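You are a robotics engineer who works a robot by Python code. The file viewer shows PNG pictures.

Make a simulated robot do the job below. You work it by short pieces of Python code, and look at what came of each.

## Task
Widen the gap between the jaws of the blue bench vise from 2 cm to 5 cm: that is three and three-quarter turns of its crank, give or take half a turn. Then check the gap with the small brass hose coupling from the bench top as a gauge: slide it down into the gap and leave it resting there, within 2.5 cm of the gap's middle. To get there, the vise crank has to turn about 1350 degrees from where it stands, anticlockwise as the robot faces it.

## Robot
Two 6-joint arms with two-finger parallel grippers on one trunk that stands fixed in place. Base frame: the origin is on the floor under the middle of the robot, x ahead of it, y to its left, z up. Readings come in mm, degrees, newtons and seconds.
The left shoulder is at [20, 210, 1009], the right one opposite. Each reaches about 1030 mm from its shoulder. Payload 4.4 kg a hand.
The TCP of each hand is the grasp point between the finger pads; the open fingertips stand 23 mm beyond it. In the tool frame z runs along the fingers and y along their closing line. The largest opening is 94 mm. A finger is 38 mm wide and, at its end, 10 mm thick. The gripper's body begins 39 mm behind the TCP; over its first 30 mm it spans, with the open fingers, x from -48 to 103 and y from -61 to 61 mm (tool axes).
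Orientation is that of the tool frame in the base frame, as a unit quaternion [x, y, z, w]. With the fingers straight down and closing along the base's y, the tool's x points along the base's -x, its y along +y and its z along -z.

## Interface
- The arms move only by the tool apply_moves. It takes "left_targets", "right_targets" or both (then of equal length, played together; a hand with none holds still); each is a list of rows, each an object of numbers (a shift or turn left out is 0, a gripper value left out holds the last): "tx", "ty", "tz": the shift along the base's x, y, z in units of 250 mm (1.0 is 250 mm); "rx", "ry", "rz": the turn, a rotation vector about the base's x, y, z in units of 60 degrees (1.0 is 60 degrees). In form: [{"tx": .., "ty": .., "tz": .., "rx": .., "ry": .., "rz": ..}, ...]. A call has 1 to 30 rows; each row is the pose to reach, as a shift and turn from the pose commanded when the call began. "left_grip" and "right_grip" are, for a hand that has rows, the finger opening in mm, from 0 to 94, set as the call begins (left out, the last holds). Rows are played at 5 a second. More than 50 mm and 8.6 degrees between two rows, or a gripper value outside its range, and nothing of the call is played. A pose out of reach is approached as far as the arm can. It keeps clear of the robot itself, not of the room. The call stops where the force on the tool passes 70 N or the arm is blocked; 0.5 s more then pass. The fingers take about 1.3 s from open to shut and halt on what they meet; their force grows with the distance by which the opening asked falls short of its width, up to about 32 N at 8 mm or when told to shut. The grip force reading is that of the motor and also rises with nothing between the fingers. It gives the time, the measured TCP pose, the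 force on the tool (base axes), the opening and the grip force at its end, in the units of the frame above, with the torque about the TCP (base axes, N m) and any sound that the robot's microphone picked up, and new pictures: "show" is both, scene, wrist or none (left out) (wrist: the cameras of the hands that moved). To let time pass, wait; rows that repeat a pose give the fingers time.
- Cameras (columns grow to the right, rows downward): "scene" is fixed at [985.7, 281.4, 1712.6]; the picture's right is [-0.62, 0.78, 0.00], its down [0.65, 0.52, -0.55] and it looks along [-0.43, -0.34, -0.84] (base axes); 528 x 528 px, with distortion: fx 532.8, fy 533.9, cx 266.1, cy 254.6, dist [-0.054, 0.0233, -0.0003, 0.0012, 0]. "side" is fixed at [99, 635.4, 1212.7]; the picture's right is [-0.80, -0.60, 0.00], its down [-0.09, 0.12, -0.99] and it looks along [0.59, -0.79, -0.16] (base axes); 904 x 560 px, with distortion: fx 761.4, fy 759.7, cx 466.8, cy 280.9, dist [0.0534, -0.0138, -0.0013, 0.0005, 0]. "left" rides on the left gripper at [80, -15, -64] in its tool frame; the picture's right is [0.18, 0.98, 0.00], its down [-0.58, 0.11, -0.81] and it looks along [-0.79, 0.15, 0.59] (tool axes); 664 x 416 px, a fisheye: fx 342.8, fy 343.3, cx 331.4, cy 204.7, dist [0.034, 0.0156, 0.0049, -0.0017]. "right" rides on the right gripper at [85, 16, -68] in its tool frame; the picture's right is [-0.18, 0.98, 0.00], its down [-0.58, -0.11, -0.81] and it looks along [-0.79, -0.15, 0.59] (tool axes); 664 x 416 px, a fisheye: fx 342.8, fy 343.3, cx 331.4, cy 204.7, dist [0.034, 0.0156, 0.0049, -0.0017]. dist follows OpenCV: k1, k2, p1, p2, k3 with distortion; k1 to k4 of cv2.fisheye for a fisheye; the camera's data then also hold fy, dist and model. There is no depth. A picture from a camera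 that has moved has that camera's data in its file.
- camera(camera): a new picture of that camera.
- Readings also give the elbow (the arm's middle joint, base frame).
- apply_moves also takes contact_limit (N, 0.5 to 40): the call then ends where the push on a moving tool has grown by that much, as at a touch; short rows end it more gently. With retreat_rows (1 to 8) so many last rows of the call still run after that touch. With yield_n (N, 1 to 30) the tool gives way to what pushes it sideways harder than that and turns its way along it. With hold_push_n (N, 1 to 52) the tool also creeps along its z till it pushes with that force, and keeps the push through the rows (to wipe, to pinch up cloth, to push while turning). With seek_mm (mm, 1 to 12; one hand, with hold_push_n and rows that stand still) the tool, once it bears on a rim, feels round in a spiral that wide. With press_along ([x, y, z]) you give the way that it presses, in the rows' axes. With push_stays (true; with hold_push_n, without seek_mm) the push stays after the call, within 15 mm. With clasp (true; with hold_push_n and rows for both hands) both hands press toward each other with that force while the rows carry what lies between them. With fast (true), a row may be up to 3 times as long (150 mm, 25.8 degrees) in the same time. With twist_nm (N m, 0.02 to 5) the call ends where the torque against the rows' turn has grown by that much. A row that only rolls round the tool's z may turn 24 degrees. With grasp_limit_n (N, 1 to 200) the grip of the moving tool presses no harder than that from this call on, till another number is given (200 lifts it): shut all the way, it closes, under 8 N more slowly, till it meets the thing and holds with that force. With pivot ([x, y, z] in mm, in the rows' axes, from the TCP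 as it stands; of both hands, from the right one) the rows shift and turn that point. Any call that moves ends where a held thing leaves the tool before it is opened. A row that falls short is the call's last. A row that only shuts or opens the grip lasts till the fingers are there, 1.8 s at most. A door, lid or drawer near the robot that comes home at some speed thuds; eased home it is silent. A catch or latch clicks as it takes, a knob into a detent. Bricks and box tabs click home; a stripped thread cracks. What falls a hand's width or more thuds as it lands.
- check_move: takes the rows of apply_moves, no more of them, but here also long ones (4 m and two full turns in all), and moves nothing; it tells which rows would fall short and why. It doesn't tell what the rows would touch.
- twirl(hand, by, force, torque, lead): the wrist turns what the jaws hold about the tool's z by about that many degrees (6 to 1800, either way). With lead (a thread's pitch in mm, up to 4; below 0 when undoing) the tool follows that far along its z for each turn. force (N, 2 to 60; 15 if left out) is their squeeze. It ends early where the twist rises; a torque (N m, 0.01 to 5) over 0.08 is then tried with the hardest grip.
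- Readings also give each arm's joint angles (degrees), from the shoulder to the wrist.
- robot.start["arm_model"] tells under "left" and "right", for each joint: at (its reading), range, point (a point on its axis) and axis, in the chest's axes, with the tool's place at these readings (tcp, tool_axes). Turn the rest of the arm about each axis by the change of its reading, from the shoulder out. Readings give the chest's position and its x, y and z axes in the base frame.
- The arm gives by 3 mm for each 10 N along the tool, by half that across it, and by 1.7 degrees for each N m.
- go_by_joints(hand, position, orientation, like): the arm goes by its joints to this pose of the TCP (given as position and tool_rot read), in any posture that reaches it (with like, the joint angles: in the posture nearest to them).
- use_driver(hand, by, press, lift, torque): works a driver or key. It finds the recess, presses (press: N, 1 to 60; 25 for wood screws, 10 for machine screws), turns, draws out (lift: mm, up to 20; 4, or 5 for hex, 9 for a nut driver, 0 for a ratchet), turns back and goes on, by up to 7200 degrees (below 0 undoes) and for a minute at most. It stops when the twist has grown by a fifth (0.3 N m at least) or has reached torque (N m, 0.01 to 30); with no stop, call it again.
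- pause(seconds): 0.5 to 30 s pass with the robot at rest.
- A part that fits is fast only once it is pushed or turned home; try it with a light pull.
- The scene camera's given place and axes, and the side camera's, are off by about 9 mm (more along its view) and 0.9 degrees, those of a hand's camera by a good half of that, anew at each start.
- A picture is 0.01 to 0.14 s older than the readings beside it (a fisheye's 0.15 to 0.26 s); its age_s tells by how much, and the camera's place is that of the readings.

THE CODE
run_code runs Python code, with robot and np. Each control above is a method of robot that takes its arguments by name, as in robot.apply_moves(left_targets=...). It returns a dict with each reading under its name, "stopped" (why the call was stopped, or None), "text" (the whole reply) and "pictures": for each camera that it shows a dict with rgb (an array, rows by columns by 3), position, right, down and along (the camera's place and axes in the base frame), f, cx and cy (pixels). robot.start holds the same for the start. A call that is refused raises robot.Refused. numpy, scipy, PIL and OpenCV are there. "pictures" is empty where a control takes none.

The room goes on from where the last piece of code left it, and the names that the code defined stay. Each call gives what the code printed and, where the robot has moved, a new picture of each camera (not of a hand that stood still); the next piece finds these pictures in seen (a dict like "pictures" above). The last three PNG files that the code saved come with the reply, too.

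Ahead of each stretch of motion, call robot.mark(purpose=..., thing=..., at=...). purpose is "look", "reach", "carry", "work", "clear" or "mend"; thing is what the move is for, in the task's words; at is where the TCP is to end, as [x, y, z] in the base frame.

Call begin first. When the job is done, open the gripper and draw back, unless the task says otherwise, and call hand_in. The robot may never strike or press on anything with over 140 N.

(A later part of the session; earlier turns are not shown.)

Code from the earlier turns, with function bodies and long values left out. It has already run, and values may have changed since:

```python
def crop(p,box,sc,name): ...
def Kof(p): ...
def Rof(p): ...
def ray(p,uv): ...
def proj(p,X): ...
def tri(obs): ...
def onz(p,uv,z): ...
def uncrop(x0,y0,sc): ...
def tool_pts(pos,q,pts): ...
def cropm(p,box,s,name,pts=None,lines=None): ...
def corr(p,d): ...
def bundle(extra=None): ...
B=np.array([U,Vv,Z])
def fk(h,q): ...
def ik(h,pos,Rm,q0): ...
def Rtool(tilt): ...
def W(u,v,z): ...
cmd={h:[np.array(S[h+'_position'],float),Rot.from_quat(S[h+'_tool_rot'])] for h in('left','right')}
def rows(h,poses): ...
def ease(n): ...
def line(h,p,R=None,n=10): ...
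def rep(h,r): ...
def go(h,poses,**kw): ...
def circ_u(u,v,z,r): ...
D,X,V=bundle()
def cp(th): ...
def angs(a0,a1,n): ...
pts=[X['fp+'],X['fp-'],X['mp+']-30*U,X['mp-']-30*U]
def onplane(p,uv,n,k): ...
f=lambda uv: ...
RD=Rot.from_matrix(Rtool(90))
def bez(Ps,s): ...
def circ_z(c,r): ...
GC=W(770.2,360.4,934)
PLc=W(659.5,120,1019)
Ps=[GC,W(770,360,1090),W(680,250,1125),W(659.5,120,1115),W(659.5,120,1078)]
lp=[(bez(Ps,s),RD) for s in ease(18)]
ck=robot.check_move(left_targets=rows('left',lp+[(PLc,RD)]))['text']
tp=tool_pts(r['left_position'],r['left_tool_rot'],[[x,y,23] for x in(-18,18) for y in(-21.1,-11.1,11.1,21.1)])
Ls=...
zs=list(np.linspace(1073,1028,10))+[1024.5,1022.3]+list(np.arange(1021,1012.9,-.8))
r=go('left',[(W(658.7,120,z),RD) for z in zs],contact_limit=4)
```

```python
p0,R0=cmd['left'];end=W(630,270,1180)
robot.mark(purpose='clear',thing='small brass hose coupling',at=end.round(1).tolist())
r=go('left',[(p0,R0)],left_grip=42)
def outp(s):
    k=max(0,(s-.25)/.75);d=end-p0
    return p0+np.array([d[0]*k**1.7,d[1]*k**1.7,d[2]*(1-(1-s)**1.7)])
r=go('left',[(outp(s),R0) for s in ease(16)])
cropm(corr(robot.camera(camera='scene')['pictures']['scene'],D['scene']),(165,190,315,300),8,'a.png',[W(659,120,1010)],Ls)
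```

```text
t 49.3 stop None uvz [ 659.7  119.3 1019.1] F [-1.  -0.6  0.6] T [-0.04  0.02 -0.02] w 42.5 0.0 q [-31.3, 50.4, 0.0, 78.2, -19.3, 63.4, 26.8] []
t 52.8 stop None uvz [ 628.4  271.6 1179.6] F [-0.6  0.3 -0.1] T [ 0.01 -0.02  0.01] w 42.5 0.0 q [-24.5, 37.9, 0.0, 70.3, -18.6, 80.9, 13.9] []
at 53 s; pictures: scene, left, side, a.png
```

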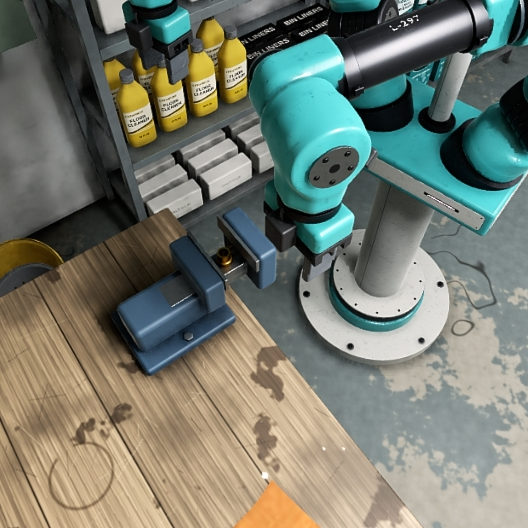

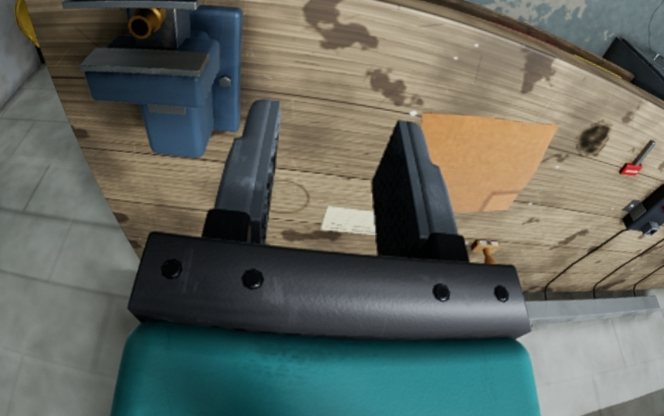

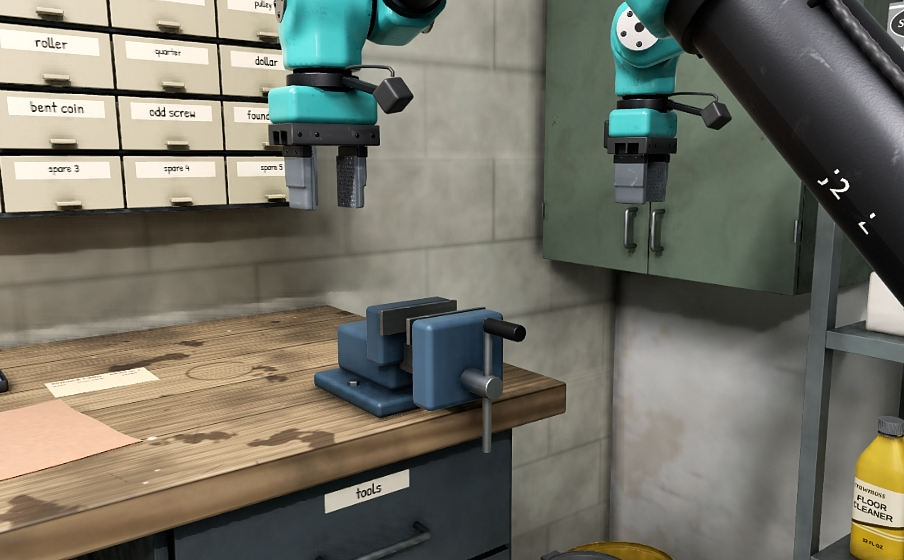

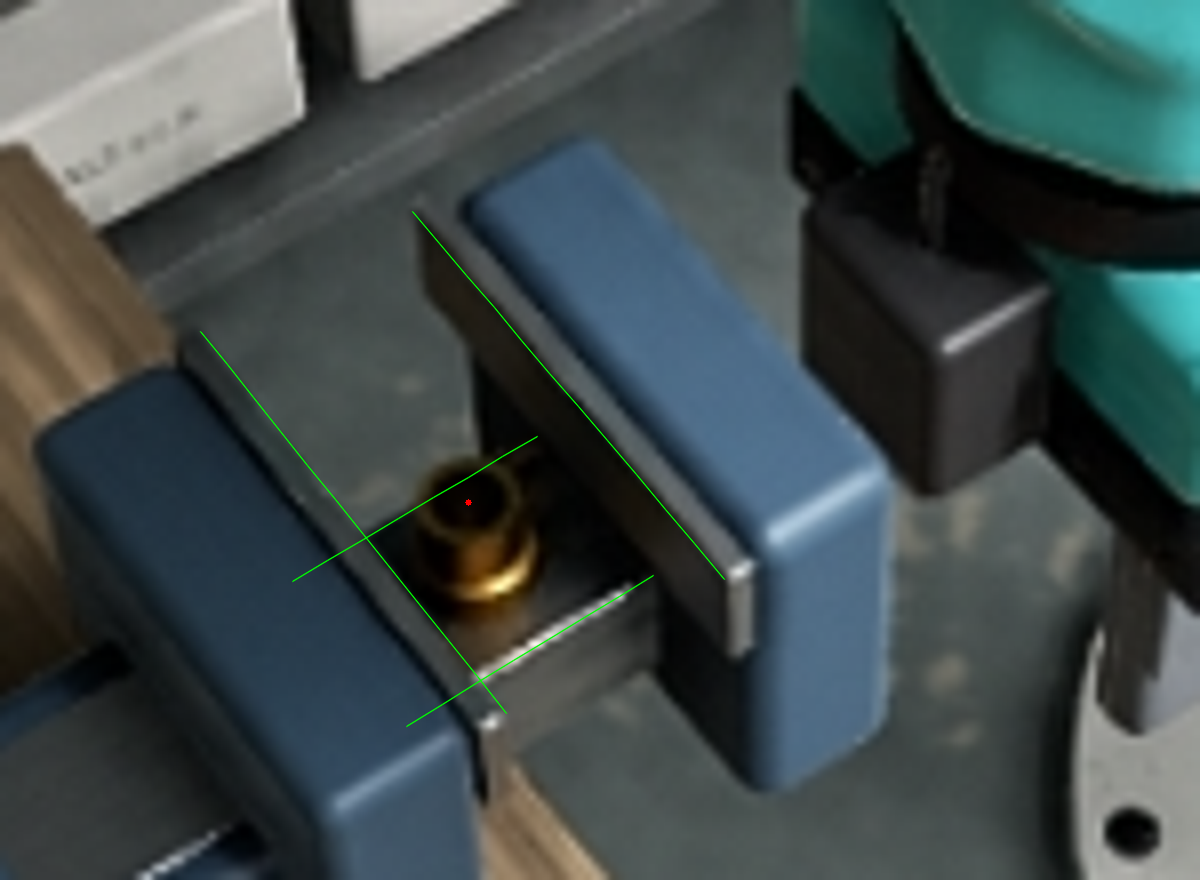

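Request:
hand_in()

```text
Handed in.
```

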